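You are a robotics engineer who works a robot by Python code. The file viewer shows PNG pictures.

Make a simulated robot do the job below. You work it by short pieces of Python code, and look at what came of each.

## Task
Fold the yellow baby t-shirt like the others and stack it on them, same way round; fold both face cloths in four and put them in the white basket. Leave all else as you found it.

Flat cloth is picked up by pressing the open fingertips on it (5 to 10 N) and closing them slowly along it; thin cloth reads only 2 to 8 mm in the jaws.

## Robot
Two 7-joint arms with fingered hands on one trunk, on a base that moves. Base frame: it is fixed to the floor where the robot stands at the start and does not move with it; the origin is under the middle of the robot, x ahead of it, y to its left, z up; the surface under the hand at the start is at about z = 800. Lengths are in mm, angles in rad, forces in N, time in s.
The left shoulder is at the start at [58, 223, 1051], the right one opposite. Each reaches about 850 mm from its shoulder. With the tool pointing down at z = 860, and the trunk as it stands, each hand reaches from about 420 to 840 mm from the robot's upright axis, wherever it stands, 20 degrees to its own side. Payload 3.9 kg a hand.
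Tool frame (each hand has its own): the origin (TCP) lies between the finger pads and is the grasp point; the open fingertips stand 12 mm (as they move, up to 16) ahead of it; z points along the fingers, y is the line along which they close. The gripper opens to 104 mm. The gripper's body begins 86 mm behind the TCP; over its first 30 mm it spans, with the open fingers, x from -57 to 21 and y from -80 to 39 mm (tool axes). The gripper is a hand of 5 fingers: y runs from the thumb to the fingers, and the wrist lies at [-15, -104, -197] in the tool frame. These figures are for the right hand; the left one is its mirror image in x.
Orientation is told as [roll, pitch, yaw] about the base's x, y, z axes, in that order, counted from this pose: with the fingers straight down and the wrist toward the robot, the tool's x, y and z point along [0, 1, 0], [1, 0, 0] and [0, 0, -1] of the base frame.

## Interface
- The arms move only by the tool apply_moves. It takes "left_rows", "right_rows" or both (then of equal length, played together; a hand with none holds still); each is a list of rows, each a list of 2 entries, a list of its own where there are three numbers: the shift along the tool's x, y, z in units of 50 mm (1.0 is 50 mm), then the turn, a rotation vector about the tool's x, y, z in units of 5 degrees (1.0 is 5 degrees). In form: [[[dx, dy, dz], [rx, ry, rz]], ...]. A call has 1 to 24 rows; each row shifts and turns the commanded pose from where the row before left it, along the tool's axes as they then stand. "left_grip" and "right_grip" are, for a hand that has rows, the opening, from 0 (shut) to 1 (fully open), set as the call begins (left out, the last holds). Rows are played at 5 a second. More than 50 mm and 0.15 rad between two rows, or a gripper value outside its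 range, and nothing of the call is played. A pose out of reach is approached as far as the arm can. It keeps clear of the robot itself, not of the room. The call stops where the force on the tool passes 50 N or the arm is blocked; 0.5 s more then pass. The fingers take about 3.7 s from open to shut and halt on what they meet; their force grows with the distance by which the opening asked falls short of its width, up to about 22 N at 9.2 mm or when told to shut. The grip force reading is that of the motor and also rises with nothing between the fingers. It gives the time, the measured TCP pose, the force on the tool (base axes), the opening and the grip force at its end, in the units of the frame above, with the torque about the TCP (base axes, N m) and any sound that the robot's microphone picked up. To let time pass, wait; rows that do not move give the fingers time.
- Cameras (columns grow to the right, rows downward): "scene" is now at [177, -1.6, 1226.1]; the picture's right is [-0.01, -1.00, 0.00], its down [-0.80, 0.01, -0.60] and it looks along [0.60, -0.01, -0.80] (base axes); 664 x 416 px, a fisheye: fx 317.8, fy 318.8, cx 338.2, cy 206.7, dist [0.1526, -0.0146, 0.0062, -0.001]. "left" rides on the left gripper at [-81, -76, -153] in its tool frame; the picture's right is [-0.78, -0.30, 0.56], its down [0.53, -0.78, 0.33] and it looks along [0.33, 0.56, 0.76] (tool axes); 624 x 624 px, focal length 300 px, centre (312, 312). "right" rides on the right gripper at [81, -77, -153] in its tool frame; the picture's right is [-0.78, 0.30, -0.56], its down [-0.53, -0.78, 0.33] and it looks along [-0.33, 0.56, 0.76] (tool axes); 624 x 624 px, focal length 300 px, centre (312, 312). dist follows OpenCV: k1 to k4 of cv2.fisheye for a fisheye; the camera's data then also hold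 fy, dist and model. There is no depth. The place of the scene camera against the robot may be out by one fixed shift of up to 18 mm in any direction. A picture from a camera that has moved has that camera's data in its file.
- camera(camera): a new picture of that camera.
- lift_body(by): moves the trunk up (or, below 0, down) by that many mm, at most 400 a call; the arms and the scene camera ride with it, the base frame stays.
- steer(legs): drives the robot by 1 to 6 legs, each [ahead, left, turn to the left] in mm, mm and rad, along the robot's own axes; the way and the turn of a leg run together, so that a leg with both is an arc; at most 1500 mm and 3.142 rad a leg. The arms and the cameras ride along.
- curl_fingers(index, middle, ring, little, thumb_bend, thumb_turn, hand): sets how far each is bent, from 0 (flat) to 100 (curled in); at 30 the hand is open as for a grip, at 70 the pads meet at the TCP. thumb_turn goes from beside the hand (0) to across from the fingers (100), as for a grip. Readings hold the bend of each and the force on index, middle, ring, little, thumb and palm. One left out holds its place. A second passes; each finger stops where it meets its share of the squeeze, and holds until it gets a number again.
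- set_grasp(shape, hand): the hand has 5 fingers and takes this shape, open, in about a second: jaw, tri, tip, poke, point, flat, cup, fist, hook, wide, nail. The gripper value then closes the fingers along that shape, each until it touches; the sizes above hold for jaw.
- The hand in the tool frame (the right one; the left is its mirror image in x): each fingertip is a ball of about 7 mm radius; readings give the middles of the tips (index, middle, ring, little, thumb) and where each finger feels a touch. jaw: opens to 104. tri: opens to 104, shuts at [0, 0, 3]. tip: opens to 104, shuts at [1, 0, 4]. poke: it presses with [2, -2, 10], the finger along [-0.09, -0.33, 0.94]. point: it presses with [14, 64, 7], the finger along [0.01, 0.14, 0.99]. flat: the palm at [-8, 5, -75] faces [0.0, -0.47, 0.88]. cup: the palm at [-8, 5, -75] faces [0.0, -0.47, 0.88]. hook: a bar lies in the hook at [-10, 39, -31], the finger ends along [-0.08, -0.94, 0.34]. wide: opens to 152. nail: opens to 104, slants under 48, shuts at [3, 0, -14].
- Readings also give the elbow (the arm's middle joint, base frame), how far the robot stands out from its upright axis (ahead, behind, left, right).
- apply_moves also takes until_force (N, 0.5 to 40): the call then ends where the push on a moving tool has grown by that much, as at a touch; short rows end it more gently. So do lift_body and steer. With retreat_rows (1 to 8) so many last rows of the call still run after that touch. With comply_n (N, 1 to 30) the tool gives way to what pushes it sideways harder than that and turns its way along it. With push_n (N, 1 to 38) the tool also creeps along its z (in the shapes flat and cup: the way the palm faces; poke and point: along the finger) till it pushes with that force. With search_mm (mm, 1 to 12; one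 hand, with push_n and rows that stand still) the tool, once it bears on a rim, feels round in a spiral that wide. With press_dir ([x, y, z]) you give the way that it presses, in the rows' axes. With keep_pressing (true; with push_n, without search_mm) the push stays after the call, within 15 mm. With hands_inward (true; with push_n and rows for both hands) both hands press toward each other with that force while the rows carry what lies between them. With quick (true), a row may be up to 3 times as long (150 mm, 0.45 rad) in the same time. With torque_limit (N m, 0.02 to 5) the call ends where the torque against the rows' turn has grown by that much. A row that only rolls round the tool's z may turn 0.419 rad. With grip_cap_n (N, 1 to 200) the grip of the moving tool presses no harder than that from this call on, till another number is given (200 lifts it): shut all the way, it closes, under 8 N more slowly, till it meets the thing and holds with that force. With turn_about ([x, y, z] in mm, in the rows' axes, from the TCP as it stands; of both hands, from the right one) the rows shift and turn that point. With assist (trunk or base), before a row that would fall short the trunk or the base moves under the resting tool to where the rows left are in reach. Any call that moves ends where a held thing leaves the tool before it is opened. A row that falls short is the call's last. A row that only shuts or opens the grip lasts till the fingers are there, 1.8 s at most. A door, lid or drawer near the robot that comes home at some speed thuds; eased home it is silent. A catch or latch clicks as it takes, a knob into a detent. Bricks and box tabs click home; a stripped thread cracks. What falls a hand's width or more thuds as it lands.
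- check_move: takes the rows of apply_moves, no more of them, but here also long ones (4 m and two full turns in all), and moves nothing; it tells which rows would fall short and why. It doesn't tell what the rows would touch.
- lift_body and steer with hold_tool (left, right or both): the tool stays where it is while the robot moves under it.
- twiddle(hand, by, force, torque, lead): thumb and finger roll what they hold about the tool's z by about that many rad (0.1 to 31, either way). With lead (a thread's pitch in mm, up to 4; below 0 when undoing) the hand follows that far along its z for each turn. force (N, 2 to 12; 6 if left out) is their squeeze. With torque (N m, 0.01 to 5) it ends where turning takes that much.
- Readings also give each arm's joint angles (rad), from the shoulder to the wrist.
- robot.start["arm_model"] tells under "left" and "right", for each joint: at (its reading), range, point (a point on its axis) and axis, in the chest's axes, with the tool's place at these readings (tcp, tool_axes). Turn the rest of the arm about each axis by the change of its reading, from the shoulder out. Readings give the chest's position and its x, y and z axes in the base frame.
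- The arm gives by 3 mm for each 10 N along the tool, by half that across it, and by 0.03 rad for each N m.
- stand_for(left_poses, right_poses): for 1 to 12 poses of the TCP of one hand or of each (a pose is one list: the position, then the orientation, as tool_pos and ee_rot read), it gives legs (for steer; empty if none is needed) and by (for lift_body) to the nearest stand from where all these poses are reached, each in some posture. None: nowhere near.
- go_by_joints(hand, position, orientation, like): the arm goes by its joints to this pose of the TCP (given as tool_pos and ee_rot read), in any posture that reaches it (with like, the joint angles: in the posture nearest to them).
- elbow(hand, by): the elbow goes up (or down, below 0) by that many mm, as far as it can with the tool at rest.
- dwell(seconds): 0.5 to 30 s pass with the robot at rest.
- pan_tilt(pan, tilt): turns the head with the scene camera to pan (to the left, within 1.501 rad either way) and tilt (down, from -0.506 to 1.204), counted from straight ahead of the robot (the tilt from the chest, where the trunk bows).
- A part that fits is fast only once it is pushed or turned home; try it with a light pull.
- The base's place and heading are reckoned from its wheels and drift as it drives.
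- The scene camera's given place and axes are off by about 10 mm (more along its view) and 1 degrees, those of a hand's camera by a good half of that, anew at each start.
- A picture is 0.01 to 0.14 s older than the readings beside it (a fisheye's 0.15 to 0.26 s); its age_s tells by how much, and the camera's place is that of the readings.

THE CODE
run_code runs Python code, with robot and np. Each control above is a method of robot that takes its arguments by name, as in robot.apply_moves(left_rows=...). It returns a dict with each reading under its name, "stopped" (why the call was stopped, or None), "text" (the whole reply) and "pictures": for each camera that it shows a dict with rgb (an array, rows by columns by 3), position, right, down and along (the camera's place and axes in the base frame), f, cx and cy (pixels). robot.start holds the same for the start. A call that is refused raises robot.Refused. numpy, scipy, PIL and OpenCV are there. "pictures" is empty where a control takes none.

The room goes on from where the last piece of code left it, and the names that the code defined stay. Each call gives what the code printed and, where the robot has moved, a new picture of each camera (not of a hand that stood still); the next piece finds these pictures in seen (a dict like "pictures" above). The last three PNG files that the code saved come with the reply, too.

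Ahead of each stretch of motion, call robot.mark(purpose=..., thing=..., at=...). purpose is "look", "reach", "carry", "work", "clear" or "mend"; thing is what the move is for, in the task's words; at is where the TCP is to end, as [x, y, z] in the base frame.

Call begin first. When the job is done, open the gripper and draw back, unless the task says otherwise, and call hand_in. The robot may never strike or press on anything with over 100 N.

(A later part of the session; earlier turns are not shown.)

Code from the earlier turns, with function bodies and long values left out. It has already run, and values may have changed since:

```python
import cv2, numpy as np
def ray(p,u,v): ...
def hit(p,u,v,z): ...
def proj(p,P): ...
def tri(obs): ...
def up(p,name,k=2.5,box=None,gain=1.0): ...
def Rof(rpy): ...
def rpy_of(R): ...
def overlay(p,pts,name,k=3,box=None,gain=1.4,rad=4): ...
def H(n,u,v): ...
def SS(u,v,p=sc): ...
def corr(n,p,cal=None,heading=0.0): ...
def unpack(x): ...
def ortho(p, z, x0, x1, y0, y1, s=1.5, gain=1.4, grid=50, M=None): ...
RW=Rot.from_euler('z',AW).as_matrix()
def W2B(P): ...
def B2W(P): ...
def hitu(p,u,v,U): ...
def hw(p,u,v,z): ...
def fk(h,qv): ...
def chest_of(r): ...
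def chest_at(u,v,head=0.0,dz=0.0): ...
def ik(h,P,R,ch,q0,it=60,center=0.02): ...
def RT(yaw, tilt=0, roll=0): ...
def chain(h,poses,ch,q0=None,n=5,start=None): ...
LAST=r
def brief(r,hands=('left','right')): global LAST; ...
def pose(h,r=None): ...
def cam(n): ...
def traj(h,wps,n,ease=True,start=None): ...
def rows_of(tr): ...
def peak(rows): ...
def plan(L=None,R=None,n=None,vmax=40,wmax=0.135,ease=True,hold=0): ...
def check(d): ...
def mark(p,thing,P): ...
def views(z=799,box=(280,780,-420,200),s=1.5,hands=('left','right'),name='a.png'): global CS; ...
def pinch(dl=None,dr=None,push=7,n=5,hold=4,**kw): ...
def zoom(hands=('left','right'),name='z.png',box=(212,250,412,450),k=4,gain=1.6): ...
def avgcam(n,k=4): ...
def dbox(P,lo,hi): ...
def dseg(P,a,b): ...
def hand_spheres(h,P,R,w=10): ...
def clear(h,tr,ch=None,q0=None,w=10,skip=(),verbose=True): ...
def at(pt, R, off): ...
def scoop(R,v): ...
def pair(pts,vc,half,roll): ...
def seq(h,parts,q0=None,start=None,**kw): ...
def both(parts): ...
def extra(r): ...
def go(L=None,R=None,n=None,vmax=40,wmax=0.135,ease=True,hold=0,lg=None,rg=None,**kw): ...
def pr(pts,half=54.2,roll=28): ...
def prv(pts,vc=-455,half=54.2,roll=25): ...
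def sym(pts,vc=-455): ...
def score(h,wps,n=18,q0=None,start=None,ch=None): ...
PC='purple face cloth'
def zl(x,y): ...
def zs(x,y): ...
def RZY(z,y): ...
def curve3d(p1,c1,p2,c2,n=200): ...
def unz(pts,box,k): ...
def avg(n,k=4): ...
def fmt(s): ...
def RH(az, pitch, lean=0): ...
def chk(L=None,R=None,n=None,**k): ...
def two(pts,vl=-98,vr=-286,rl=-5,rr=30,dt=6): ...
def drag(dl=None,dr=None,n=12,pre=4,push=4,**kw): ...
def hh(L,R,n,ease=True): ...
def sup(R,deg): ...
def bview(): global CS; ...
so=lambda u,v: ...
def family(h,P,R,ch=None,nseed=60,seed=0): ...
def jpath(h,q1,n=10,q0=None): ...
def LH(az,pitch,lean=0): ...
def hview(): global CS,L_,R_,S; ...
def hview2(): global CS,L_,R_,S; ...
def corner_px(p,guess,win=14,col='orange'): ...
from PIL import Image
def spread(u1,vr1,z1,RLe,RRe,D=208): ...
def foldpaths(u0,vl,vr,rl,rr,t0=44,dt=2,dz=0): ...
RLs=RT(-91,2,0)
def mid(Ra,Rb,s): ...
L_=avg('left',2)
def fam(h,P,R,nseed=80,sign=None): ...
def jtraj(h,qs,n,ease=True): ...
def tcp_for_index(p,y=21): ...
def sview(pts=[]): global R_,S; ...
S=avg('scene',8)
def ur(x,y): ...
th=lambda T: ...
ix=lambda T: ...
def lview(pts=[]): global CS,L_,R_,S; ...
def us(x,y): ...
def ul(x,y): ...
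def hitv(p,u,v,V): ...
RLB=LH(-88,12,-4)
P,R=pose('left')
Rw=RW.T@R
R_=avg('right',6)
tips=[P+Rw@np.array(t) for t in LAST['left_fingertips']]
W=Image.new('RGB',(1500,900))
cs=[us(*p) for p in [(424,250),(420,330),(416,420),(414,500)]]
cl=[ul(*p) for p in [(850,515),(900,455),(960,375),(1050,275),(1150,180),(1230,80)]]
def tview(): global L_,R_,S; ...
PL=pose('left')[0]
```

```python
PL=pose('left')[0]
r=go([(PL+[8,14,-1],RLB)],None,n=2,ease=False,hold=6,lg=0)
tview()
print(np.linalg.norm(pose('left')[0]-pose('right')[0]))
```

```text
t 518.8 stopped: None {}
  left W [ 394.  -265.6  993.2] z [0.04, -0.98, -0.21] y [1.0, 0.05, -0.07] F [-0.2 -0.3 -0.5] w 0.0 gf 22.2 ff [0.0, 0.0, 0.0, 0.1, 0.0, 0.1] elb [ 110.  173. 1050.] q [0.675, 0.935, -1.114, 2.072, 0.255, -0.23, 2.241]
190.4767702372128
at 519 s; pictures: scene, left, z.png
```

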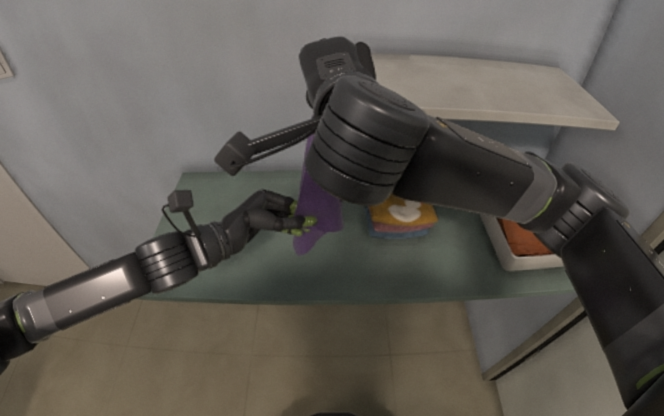

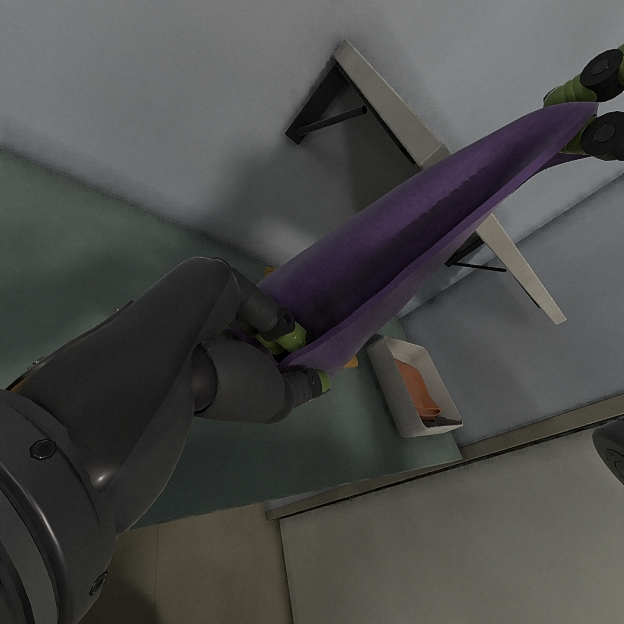

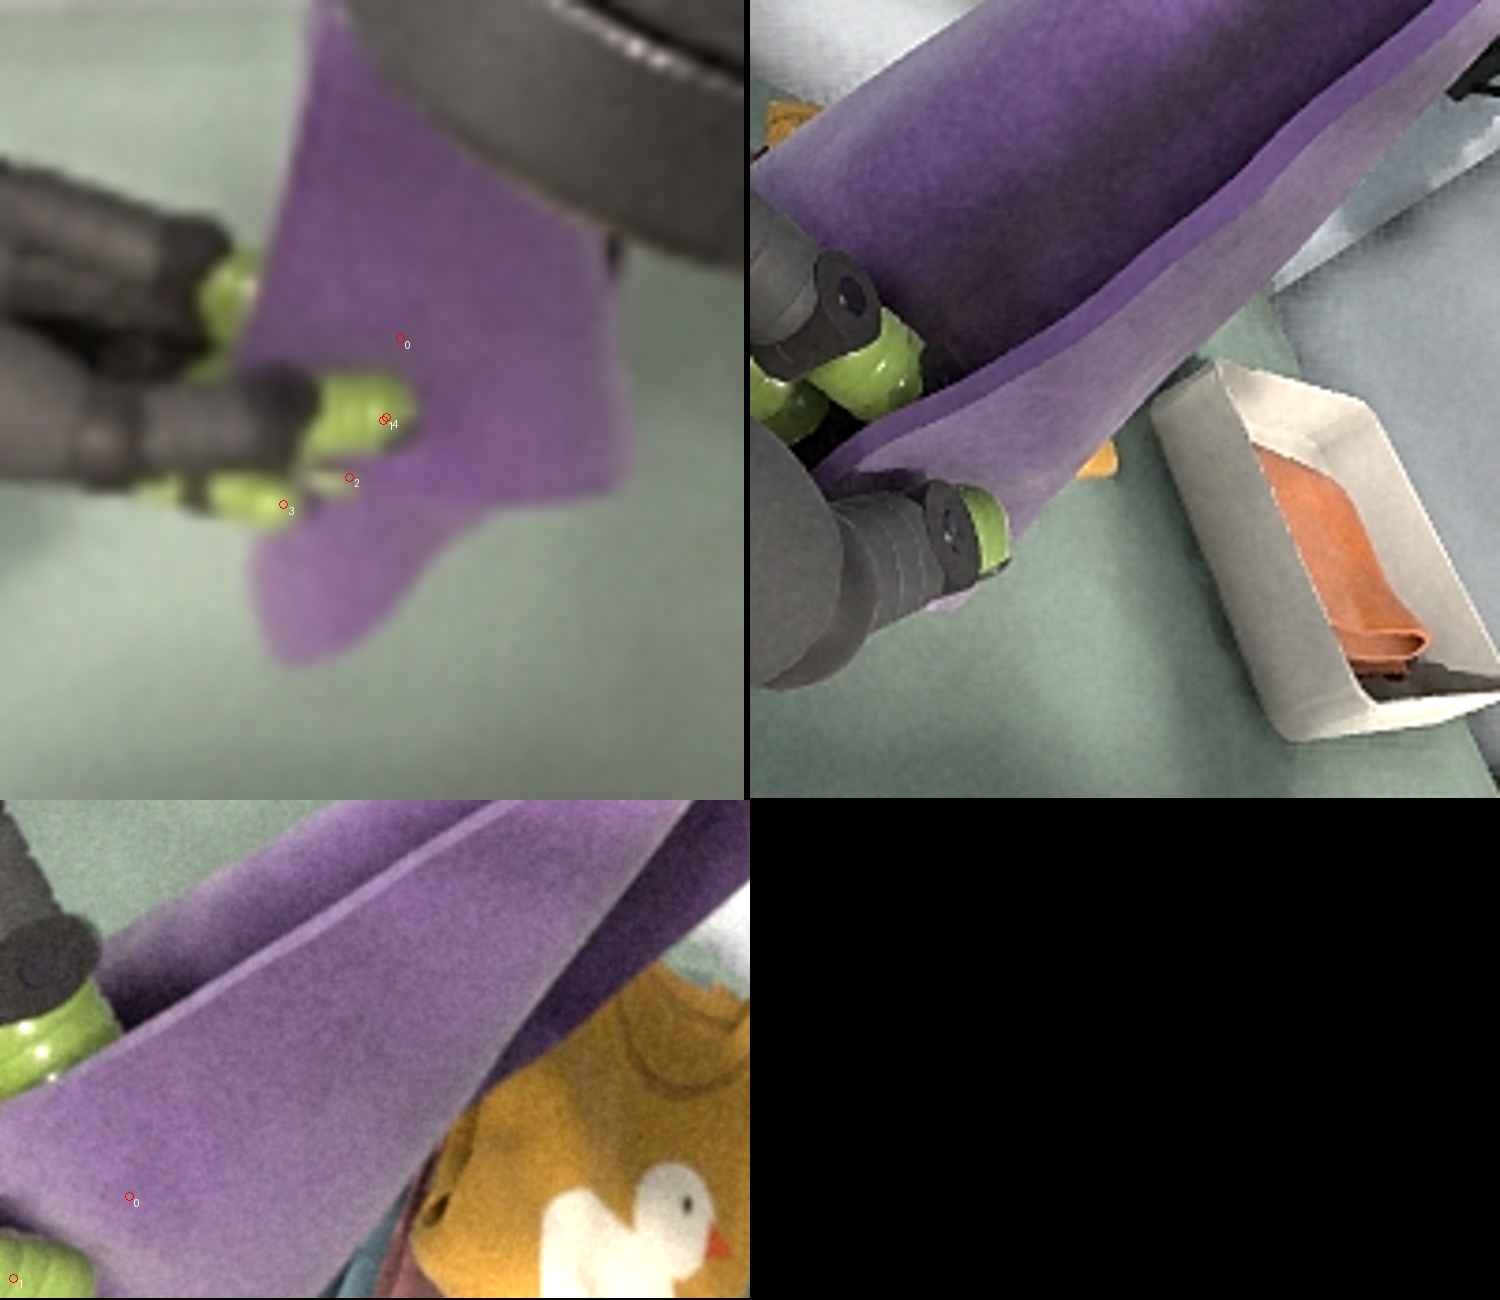

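```python
for tl,rl,tr_,rr in [(38,-14,42,14),(42,-14,44,14),(34,-14,40,14),(38,-8,42,18),(46,-10,46,18)]:
    L,R=spread(388,-215,1060,RT(0,tl,rl),RT(0,tr_,rr),D=195)
    (L1,R1),(L2,R2)=foldpaths(388,-20,-215,rl,rr,t0=tl,dt=tr_-tl)
    L3=[([432,42,866],mid(L2[-1][1],RLs,.5)),([468,6,834],RLs)]
    print('---',tl,rl,hh(L,R,16),chk(L,R,16))
    for h,ps in (('left',(L,L1,L2,L3)),('right',(R,R1,R2))):
        st=pose(h); q=None
        for w in ps:
            s=score(h,w,16,q0=q,start=st); q=s[4]; st=(np.array(w[-1][0],float),w[-1][1]); print(h,fmt(s))
```

```text
--- 38 -14 (53, 'cam', 'cam', 16) every row is in reach
left ([2.7, 0.09, 0.08, 0.0], [0.81, 1.62, -1.1, 2.44, -0.11, -0.63, 1.82])
left ([1.9, 0.06, 0.08, 0.0], [0.84, 1.06, -1.22, 1.7, -0.08, -0.41, 1.61])
left ([3.7, 0.1, 0.63, 0.0], [0.09, 1.0, -0.75, 1.78, -1.27, -0.49, 2.37])
left ([16.6, 2.36, 0.0, 334.2], [1.56, 0.72, -2.28, 0.97, -0.32, 1.07, 1.23])
right ([1.7, 0.05, 0.21, 0.0], [0.96, 0.15, -1.36, 2.15, -0.36, -1.7, 1.38])
right ([1.8, 0.06, 0.31, 0.0], [0.92, 0.16, -1.37, 1.46, -0.33, -1.05, 1.61])
right ([1.8, 0.05, 0.56, 0.0], [0.66, 0.19, -1.56, 1.51, -0.91, -1.21, 1.91])
--- 42 -14 (52, 'cam', 'cam', 16) every row is in reach
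left ([2.7, 0.09, 0.08, 0.0], [0.65, 1.63, -1.01, 2.44, -0.34, -0.66, 1.98])
left ([2.1, 0.06, 0.08, 0.0], [0.73, 1.04, -1.11, 1.7, -0.27, -0.4, 1.72])
left ([3.6, 0.11, 0.5, 0.0], [0.03, 0.95, -0.69, 1.75, -1.47, -0.51, 2.5])
left ([16.5, 2.09, 0.0, 333.2], [1.57, 0.72, -2.31, 0.97, -0.3, 1.06, 1.22])
right ([1.8, 0.05, 0.22, 0.0], [0.96, 0.16, -1.39, 2.15, -0.4, -1.68, 1.39])
right ([1.8, 0.06, 0.32, 0.0], [0.92, 0.16, -1.39, 1.46, -0.38, -1.05, 1.66])
right ([1.8, 0.05, 0.56, 0.0], [0.67, 0.18, -1.59, 1.49, -0.95, -1.23, 1.95])
--- 34 -14 (54, 'cam', 'cam', 16) every row is in reach
left ([3.1, 0.1, 0.08, 0.0], [0.96, 1.61, -1.18, 2.43, 0.12, -0.63, 1.65])
left ([1.9, 0.06, 0.08, 0.0], [0.94, 1.07, -1.31, 1.7, 0.12, -0.43, 1.49])
left ([3.7, 0.1, 0.65, 0.0], [0.15, 1.05, -0.81, 1.82, -1.07, -0.48, 2.25])
left ([17.2, 2.27, 0.0, 343.0], [1.56, 0.72, -2.28, 0.97, -0.32, 1.07, 1.23])
right ([1.6, 0.05, 0.21, 0.0], [0.97, 0.15, -1.34, 2.15, -0.31, -1.71, 1.37])
right ([1.8, 0.06, 0.3, 0.0], [0.92, 0.16, -1.35, 1.46, -0.28, -1.06, 1.58])
right ([1.8, 0.05, 0.56, 0.0], [0.66, 0.19, -1.54, 1.53, -0.86, -1.2, 1.88])
--- 38 -8 (47, 'cam', 'cam', 16) every row is in reach
left ([3.1, 0.09, 0.03, 0.0], [0.86, 1.57, -1.13, 2.48, -0.03, -0.8, 1.67])
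left ([1.9, 0.06, 0.03, 0.0], [0.86, 1.04, -1.23, 1.74, -0.07, -0.56, 1.54])
left ([3.0, 0.08, 0.62, 0.0], [0.28, 1.06, -1.03, 1.83, -1.08, -0.71, 2.22])
left ([18.7, 1.29, 0.0, 339.8], [1.57, 0.72, -2.31, 0.97, -0.3, 1.06, 1.22])
right ([1.8, 0.05, 0.25, 0.0], [0.95, 0.2, -1.35, 2.18, -0.35, -1.62, 1.42])
right ([1.8, 0.06, 0.34, 0.0], [0.91, 0.19, -1.36, 1.47, -0.34, -0.98, 1.66])
right ([1.8, 0.05, 0.59, 0.0], [0.64, 0.22, -1.53, 1.52, -0.95, -1.13, 1.97])
--- 46 -10 (52, 'cam', 'cam', 16) every row is in reach
left ([3.1, 0.09, 0.05, 0.0], [0.56, 1.59, -0.97, 2.47, -0.45, -0.79, 1.97])
left ([2.1, 0.06, 0.05, 0.0], [0.66, 1.01, -1.05, 1.72, -0.43, -0.49, 1.76])
left ([3.0, 0.09, 0.55, 0.0], [0.12, 0.97, -0.87, 1.73, -1.45, -0.7, 2.45])
left ([18.3, 2.58, 0.0, 421.2], [1.57, 0.72, -2.3, 0.97, -0.31, 1.06, 1.22])
right ([1.9, 0.06, 0.26, 0.0], [0.94, 0.21, -1.4, 2.17, -0.44, -1.59, 1.44])
right ([1.8, 0.06, 0.34, 0.0], [0.91, 0.2, -1.4, 1.47, -0.44, -0.98, 1.74])
right ([1.8, 0.05, 0.6, 0.0], [0.65, 0.21, -1.58, 1.48, -1.03, -1.16, 2.04])
at 521 s; pictures: scene
```

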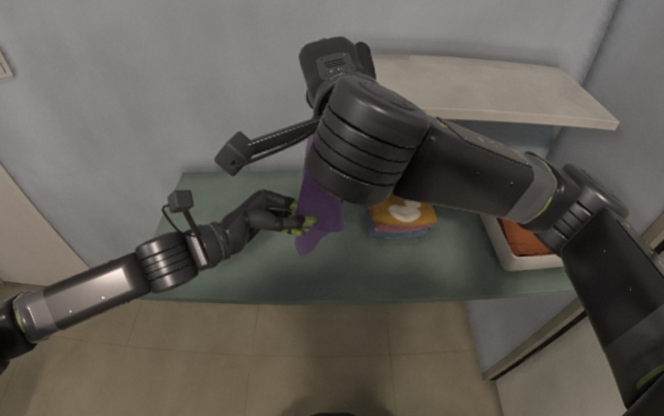

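```python
L,R=spread(398,-208,1062,RT(0,37,-15),RT(0,42,14),D=195)
both([(L,R,16)]); c=chk(L,R,16); h_=hh(L,R,16); print(c,h_); assert c.startswith('every') and h_[0]>30
mark('work',PC,[398,-208,1062])
r=go(L,R,n=16,hold=3)
CS={n:avg(n,2) for n in ('scene','left','right')}
overlay(CS['scene'],[],'z.png',k=4,box=(100,130,380,380),gain=1.7)
```

```text
left ik (np.float64(0.0), 16) margin (np.float64(0.13), 'j4', 16) {} elbow end [ -18.  250. 1214.]
right ik (np.float64(0.0), 16) margin (np.float64(0.23), 'j6', 6) {} elbow end [ 245. -551. 1028.]
every row is in reach (56, 'cam', 'cam', 16)
t 525.6 stopped: None {}
  left W [ 398.9  -13.3 1060.9] z [0.58, -0.27, -0.77] y [0.8, -0.0, 0.6] F [-0.   0.3 -0.6] w 0.0 gf 21.4 ff [0.0, 0.1, 0.0, 0.0, 0.1, 0.0] elb [ -18.  248. 1216.] q [0.791, 1.621, -1.052, 2.384, -0.049, -0.553, 1.796]
  right W [ 398.8 -208.5 1062.5] z [0.65, 0.25, -0.72] y [0.74, 0.0, 0.67] F [-0.7  0.   0. ] w 0.0 gf 22.0 ff [0.0, 0.0, 0.1, 0.0, 0.0, 0.0] elb [ 247. -554. 1030.] q [0.995, 0.147, -1.365, 2.117, -0.335, -1.674, 1.396]
at 526 s; pictures: scene, right, left, z.png
```

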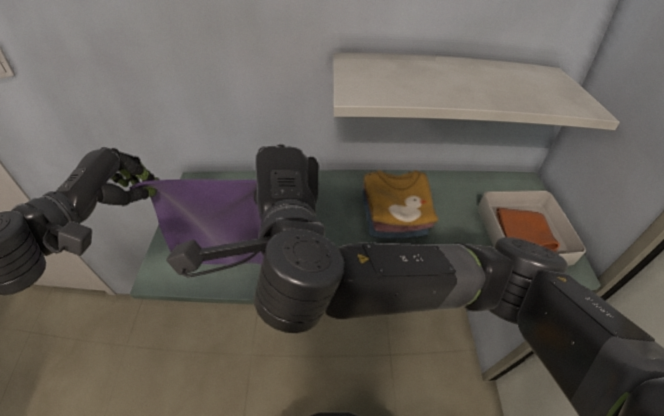

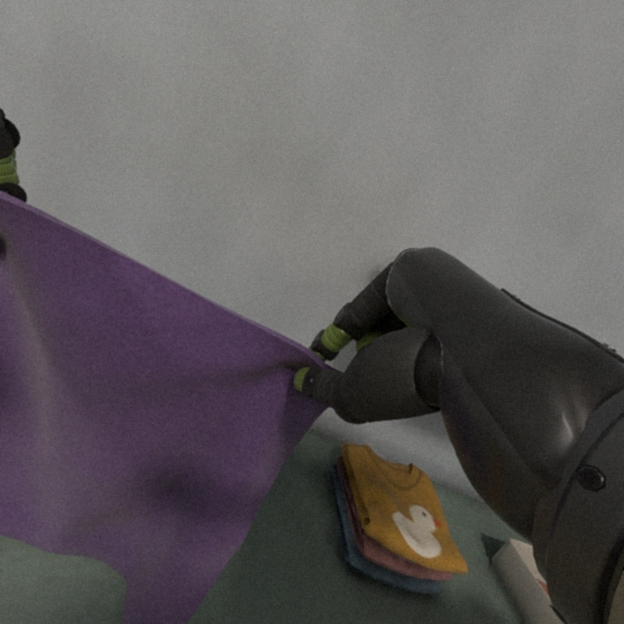

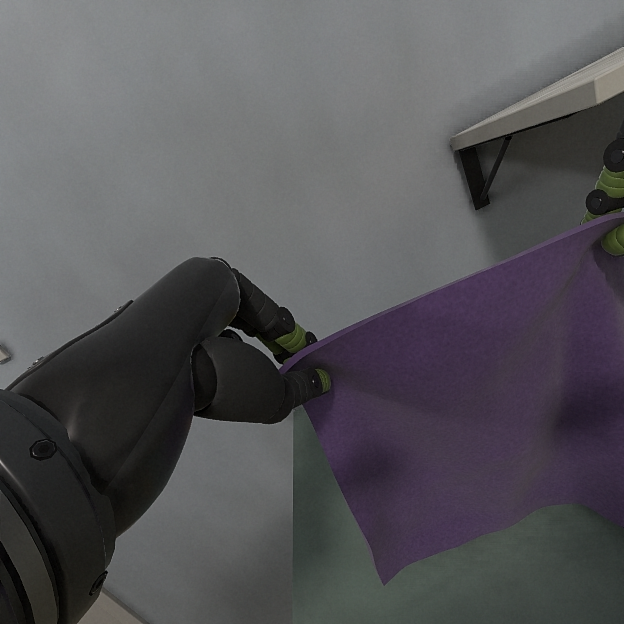

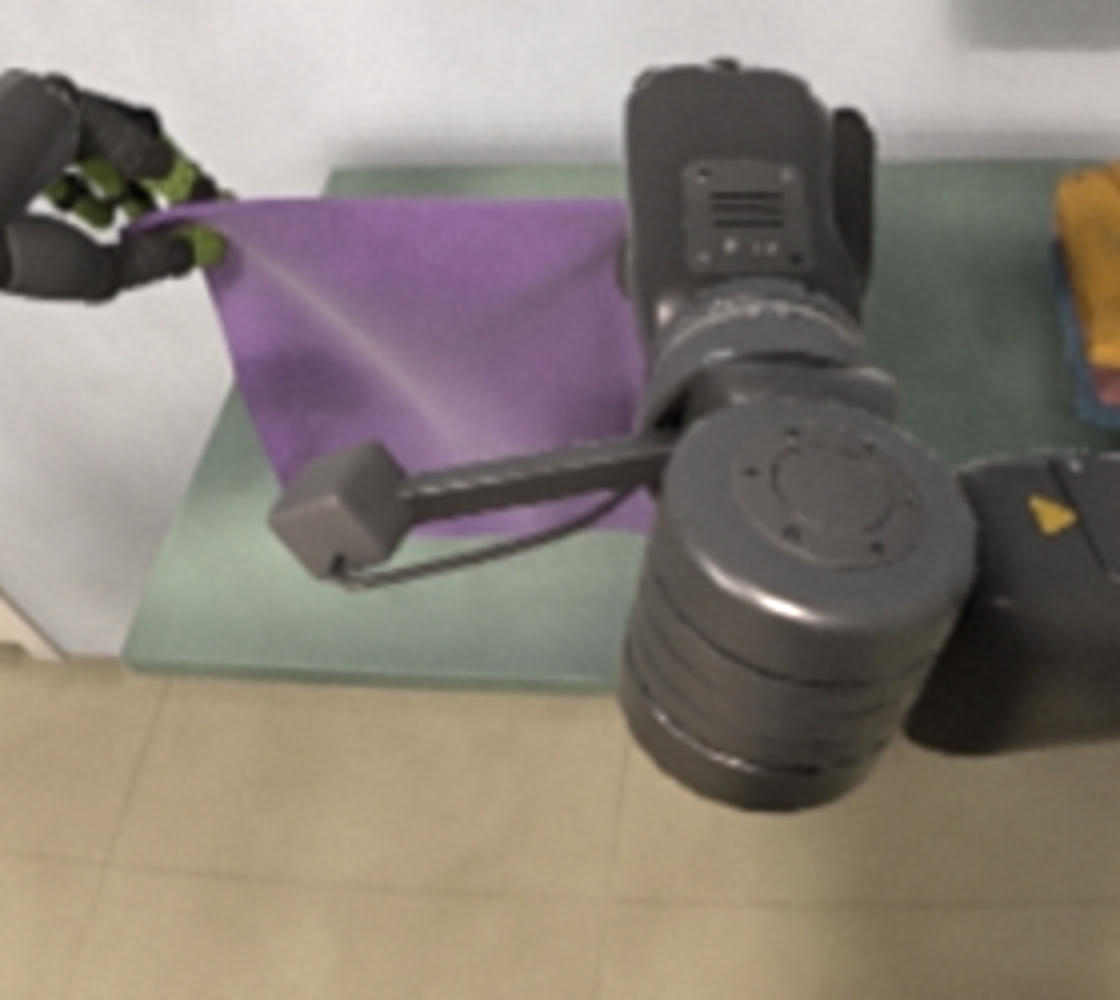

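```python
CS={n:avg(n,2) for n in ('scene','left','right')}
S,L_,R_=CS['scene'],CS['left'],CS['right']
W=Image.new('RGB',(1500,1200))
W.paste(overlay(S,[],None,k=4,box=(120,150,307,310),gain=1.7),(0,0))
W.paste(overlay(R_,[],None,k=2,box=(0,324,375,624),gain=2),(750,0))
W.paste(overlay(L_,[],None,k=2,box=(249,324,624,624),gain=2),(750,600)); W.save('z.png')
```

```text
at 530 s; pictures: z.png
```

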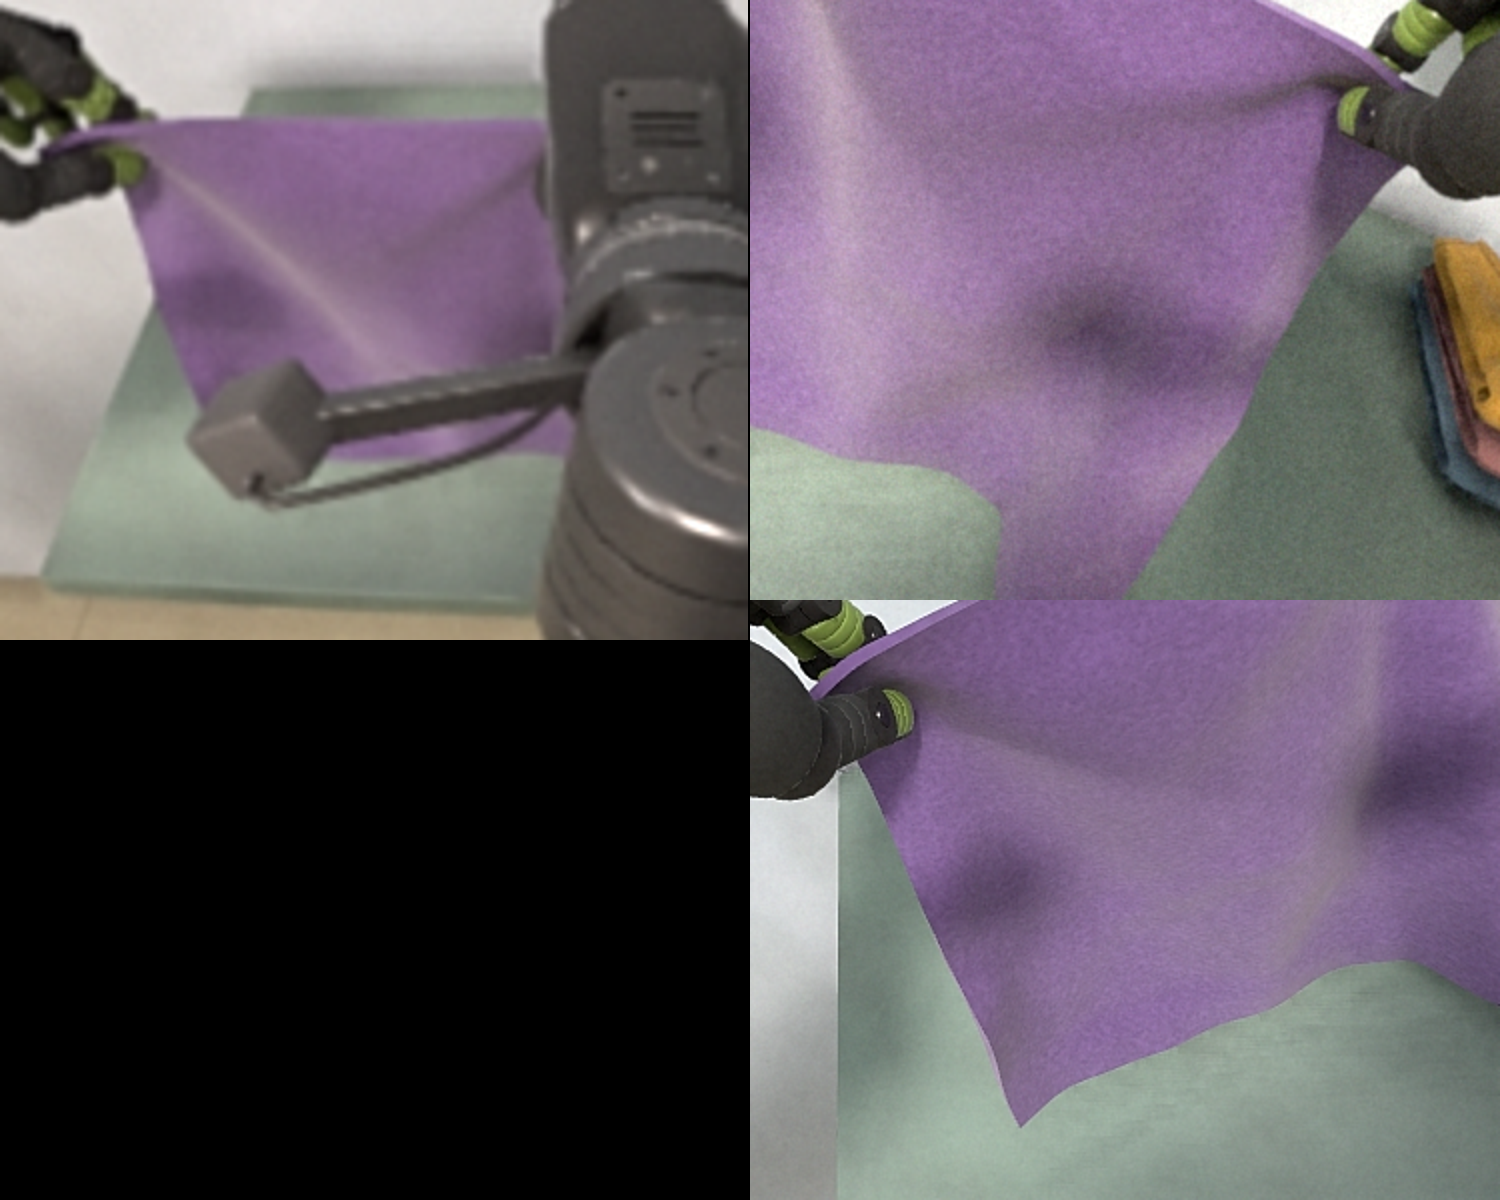

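```python
ul=lambda x,y:(249+(x-750)/2-.5,324+(y-600)/2-.5); ur=lambda x,y:((x-750)/2-.5,324+y/2-.5); us=lambda x,y:(120+x/4-.5,150+y/4-.5)
cl=[ul(*p) for p in [(1020,1127),(1070,1085),(1180,1045),(1280,1000),(1340,968),(1400,960),(1450,975),(1498,1003)]]
cr=[ur(*p) for p in [(750,430),(800,440),(850,460),(930,468),(975,490),(1000,520),(997,598)]]
cs=[us(*p) for p in [(330,460),(400,460),(480,456),(560,455)]]
curve3d(S,cs,L_,cl); curve3d(S,cs,R_,cr)
for z in (802,815,830): print(z,[hw(L_,*p,z).round().tolist() for p in cl[::2]],[hw(R_,*p,z).round().tolist() for p in cr[::2]+[ur(1135,598)]])
```

```text
[202. 264.] [(0.17, [430.0, -6.0, 790.0], np.float64(0.1))]
[220. 264.] [(0.34, [426.0, -51.0, 797.0], np.float64(0.1)), (0.99, [323.0, -121.0, 961.0], np.float64(1.2))]
[240. 264.] [(0.53, [425.0, -98.0, 805.0], np.float64(0.0)), (0.91, [356.0, -136.0, 911.0], np.float64(0.0))]
[260. 263.] [(0.65, [442.0, -135.0, 780.0], np.float64(0.0)), (0.8, [405.0, -151.0, 838.0], np.float64(0.1))]
[202. 264.] []
[220. 264.] [(0.03, [389.0, -76.0, 855.0], np.float64(0.1))]
[240. 264.] [(0.4, [387.0, -119.0, 862.0], np.float64(0.0)), (0.96, [294.0, -170.0, 1007.0], np.float64(0.0))]
[260. 263.] [(0.67, [411.0, -147.0, 825.0], np.float64(1.5))]
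802 [[414.0, 34.0, 802.0], [423.0, -53.0, 802.0], [430.0, -137.0, 802.0], [413.0, -174.0, 802.0]] [[419.0, -54.0, 802.0], [419.0, -94.0, 802.0], [423.0, -145.0, 802.0], [392.0, -174.0, 802.0], [405.0, -226.0, 802.0]]
815 [[407.0, 31.0, 815.0], [416.0, -53.0, 815.0], [423.0, -134.0, 815.0], [407.0, -169.0, 815.0]] [[411.0, -59.0, 815.0], [412.0, -97.0, 815.0], [415.0, -146.0, 815.0], [386.0, -174.0, 815.0], [398.0, -224.0, 815.0]]
830 [[399.0, 27.0, 830.0], [408.0, -53.0, 830.0], [415.0, -130.0, 830.0], [399.0, -164.0, 830.0]] [[403.0, -64.0, 830.0], [403.0, -101.0, 830.0], [407.0, -147.0, 830.0], [379.0, -173.0, 830.0], [390.0, -222.0, 830.0]]
at 530 s; pictures: none, as the robot has not moved
```

```python
pts=[(424,1036,37),(474,990,36),(518,945,35),(554,904,34)]
L,R=two(pts,-13,-208,-15,14,5)
L=[(np.array(p)+[-2,0,-3],Rr) for p,Rr in L]; R=[(np.array(p)+[3,0,4],Rr) for p,Rr in R]
c=chk(L,R,12); print(c); assert c.startswith('every')
mark('work',PC,R[-1][0])
r=go(L,R,n=12,hold=1)
views(z=803,box=(330,630,-300,80),s=1.9)
```

```text
every row is in reach
t 537.2 stopped: None {}
  left W [551.5 -11.1 902.4] z [0.54, -0.26, -0.8] y [0.83, -0.0, 0.56] F [-0.2 -0.1 -0.5] w 0.0 gf 22.1 ff [0.0, 0.1, 0.0, 0.0, 0.0, 0.1] elb [ 105.  194. 1085.] q [0.778, 1.044, -1.147, 1.649, -0.234, -0.347, 1.717]
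  right W [ 555.9 -207.6  907.5] z [0.61, 0.23, -0.76] y [0.78, -0.01, 0.62] F [-0.7  0.4 -0.3] w 0.0 gf 22.2 ff [0.0, 0.1, 0.0, 0.1, 0.0, 0.0] elb [ 236. -548. 1014.] q [0.937, 0.126, -1.393, 1.393, -0.407, -1.035, 1.674]
at 537 s; pictures: scene, right, left, a.png
```

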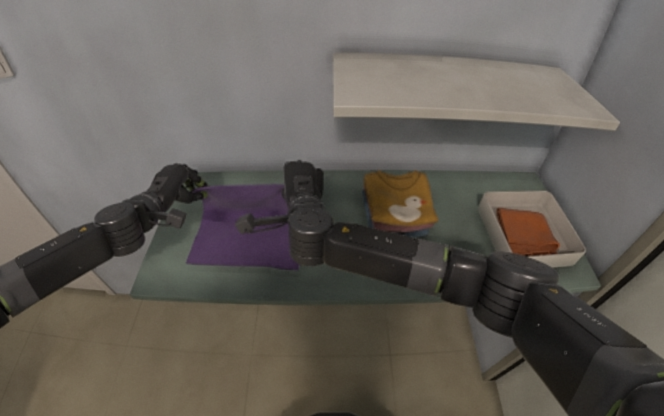

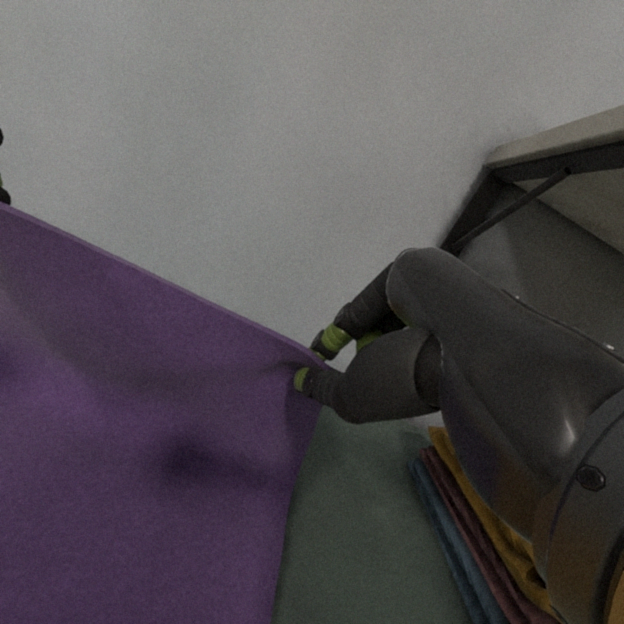

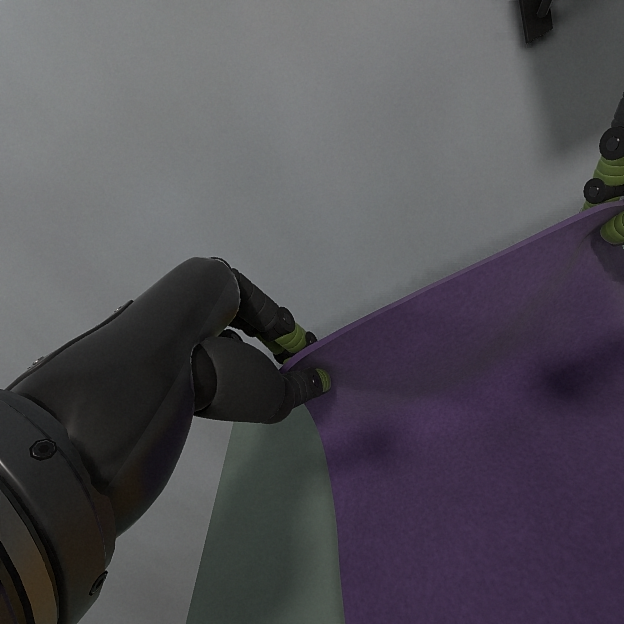

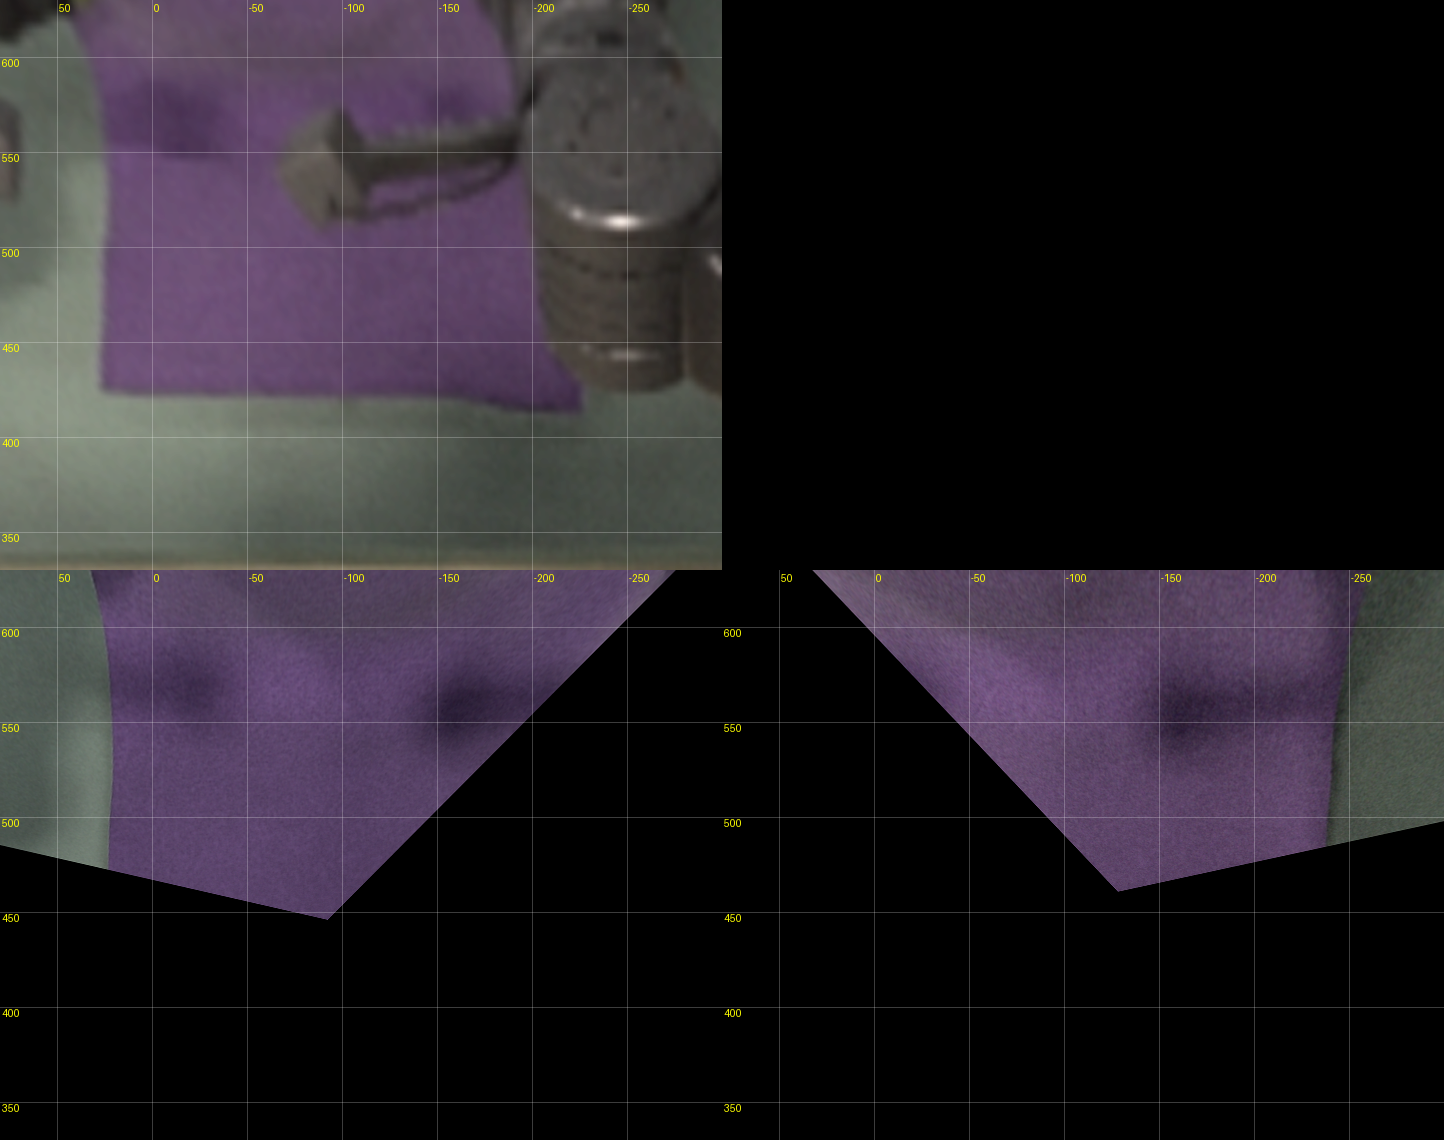

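```python
tl=[37,40,43,46]; tr_=[42,45,48,50]
L=[([u,v,z],RT(0,t,-15)) for (u,v,z),t in zip([(524,-9,896),(494,-7,878),(470,-5,853),(456,-3,830)],tl)]
R=[([u,v,z],RT(0,t,14)) for (u,v,z),t in zip([(520,-205,901),(486,-202,883),(457,-200,856),(440,-198,831)],tr_)]
both([(L,R,10)]); c=chk(L,R,10); print(c,fmt(score('left',L,10))); assert c.startswith('every')
mark('work',PC,R[-1][0])
r=go(L,R,n=10,hold=1)
views(z=808,box=(330,630,-300,80),s=1.9)
```

```text
left ik (np.float64(0.0), 10) margin (np.float64(0.46), 'j7', 10) {'counter': (20, 'thb2', 10)} elbow end [-22. 157. 980.]
right ik (np.float64(0.0), 10) margin (np.float64(0.53), 'j2', 0) {'counter': (19, 'thb2', 10)} elbow end [ 175. -547.  952.]
every row is in reach ([4.4, 0.24, 0.46, 0.0], [-0.05, 0.82, -0.41, 1.69, -1.6, -0.24, 2.55])
t 544.1 stopped: None {}
  left W [456.1  -3.1 830. ] z [0.69, -0.26, -0.67] y [0.7, 0.0, 0.72] F [-0.2 -0.1 -0.4] w 0.0 gf 22.2 ff [0.0, 0.1, 0.0, 0.0, 0.0, 0.0] elb [-12. 169. 995.] q [-0.002, 0.89, -0.515, 1.698, -1.511, -0.316, 2.525]
  right W [ 440.4 -198.8  830.6] z [0.74, 0.25, -0.62] y [0.64, 0.0, 0.77] F [-0.7  0.2  0.1] w 0.0 gf 21.6 ff [0.0, 0.1, 0.0, 0.1, 0.1, 0.0] elb [ 178. -551.  953.] q [0.689, 0.136, -1.604, 1.45, -0.929, -1.236, 1.951]
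at 544 s; pictures: scene, right, left, a.png
```

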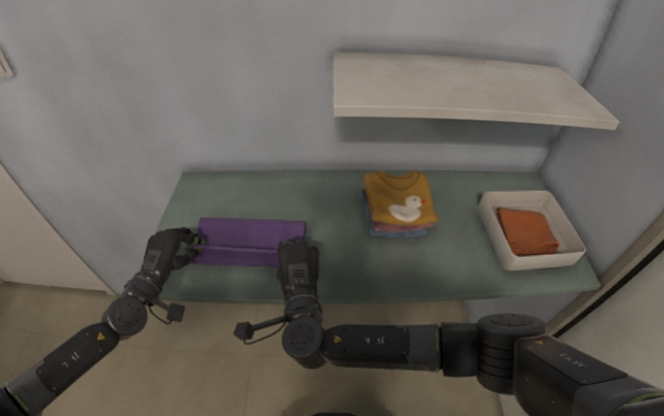

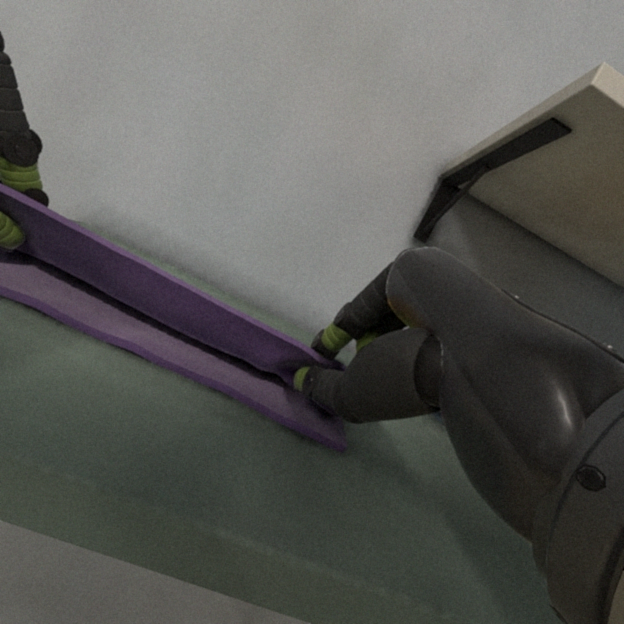

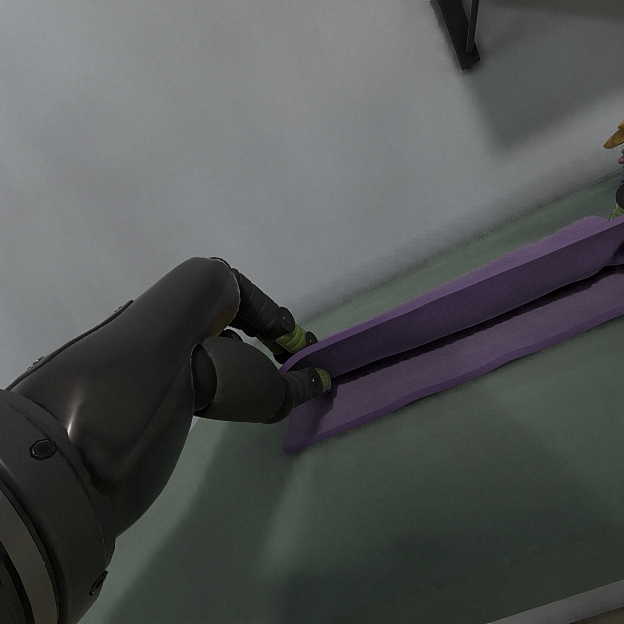

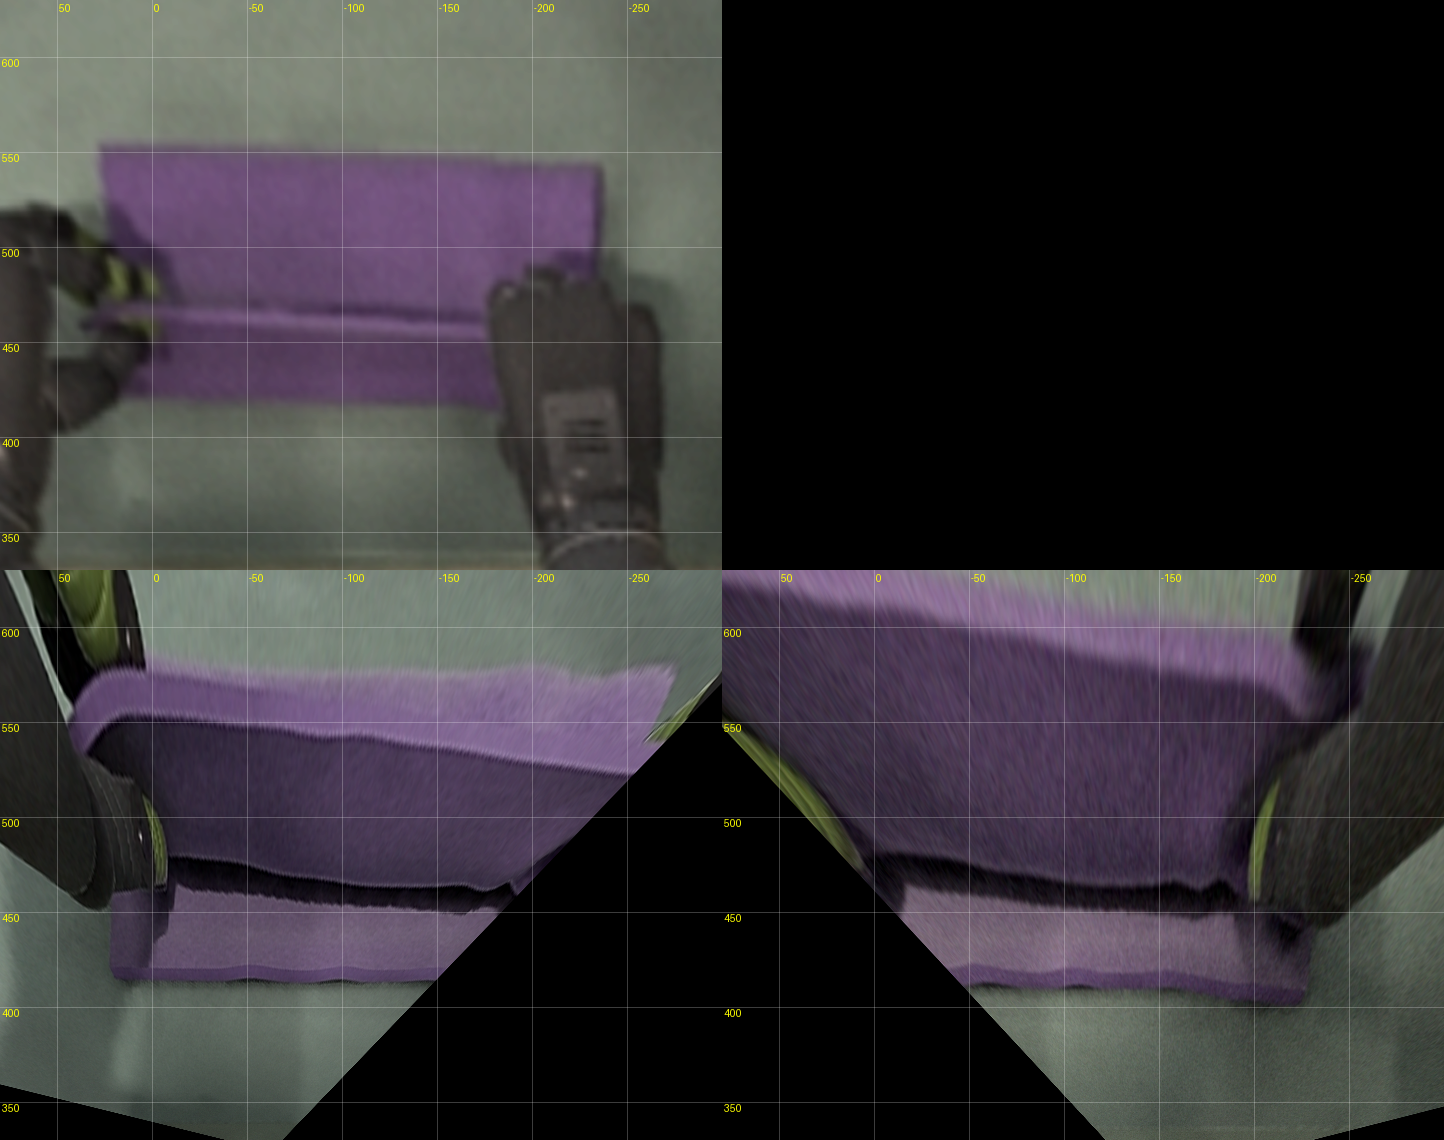

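```python
PL,RL_=pose('left'); PR,RR_=pose('right')
r=go([(PL+[-6,1,-2],RL_)],[(PR+[-5,0,-2],RR_)],n=2)
PL,RL_=pose('left'); PR,RR_=pose('right')
L=[(PL,RL_,3),(PL+[-14,18,3],RL_,6),(PL+[-30,42,12],RL_,9)]
R=[(PR,RR_,3),(PR+[-16,-14,3],RR_,6),(PR+[-36,-34,12],RR_,9)]
mark('clear',PC,R[-1][0])
r=go(L,R,n=9,ease=False,lg=18,rg=18)
views(z=808,box=(330,630,-300,80),s=1.9)
```

```text
t 548.7 stopped: None {}
  left W [450.7  -2.1 828.2] z [0.69, -0.26, -0.67] y [0.7, 0.0, 0.72] F [ 0.1 -0.5 -0.5] w 0.0 gf 22.0 ff [0.0, 0.0, 0.1, 0.0, 0.0, 0.1] elb [-15. 170. 997.] q [-0.017, 0.899, -0.515, 1.705, -1.532, -0.328, 2.546]
  right W [ 435.2 -198.7  829. ] z [0.74, 0.25, -0.62] y [0.64, 0.0, 0.77] F [-0.7  0.4  0.1] w 0.0 gf 22.2 ff [0.0, 0.0, 0.1, 0.1, 0.0, 0.0] elb [ 174. -552.  951.] q [0.679, 0.138, -1.607, 1.457, -0.935, -1.243, 1.95]
t 551.8 stopped: None {}
  left W [420.4  40.1 840.1] z [0.69, -0.26, -0.67] y [0.7, 0.0, 0.72] F [ 0.   0.  -0.7] w 18.9 gf 0.0 ff [0.0, 0.0, 0.1, 0.0, 0.1, 0.1] elb [ -32.  203. 1043.] q [-0.129, 1.07, -0.497, 1.751, -1.655, -0.424, 2.793]
  right W [ 399.  -233.   840.9] z [0.74, 0.25, -0.62] y [0.64, 0.0, 0.77] F [-0.8  0.1 -0.1] w 19.8 gf 0.0 ff [0.1, 0.0, 0.0, 0.1, 0.1, 0.0] elb [ 162. -592.  949.] q [0.646, 0.264, -1.634, 1.667, -0.96, -1.319, 1.897]
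at 552 s; pictures: scene, right, left, a.png
```

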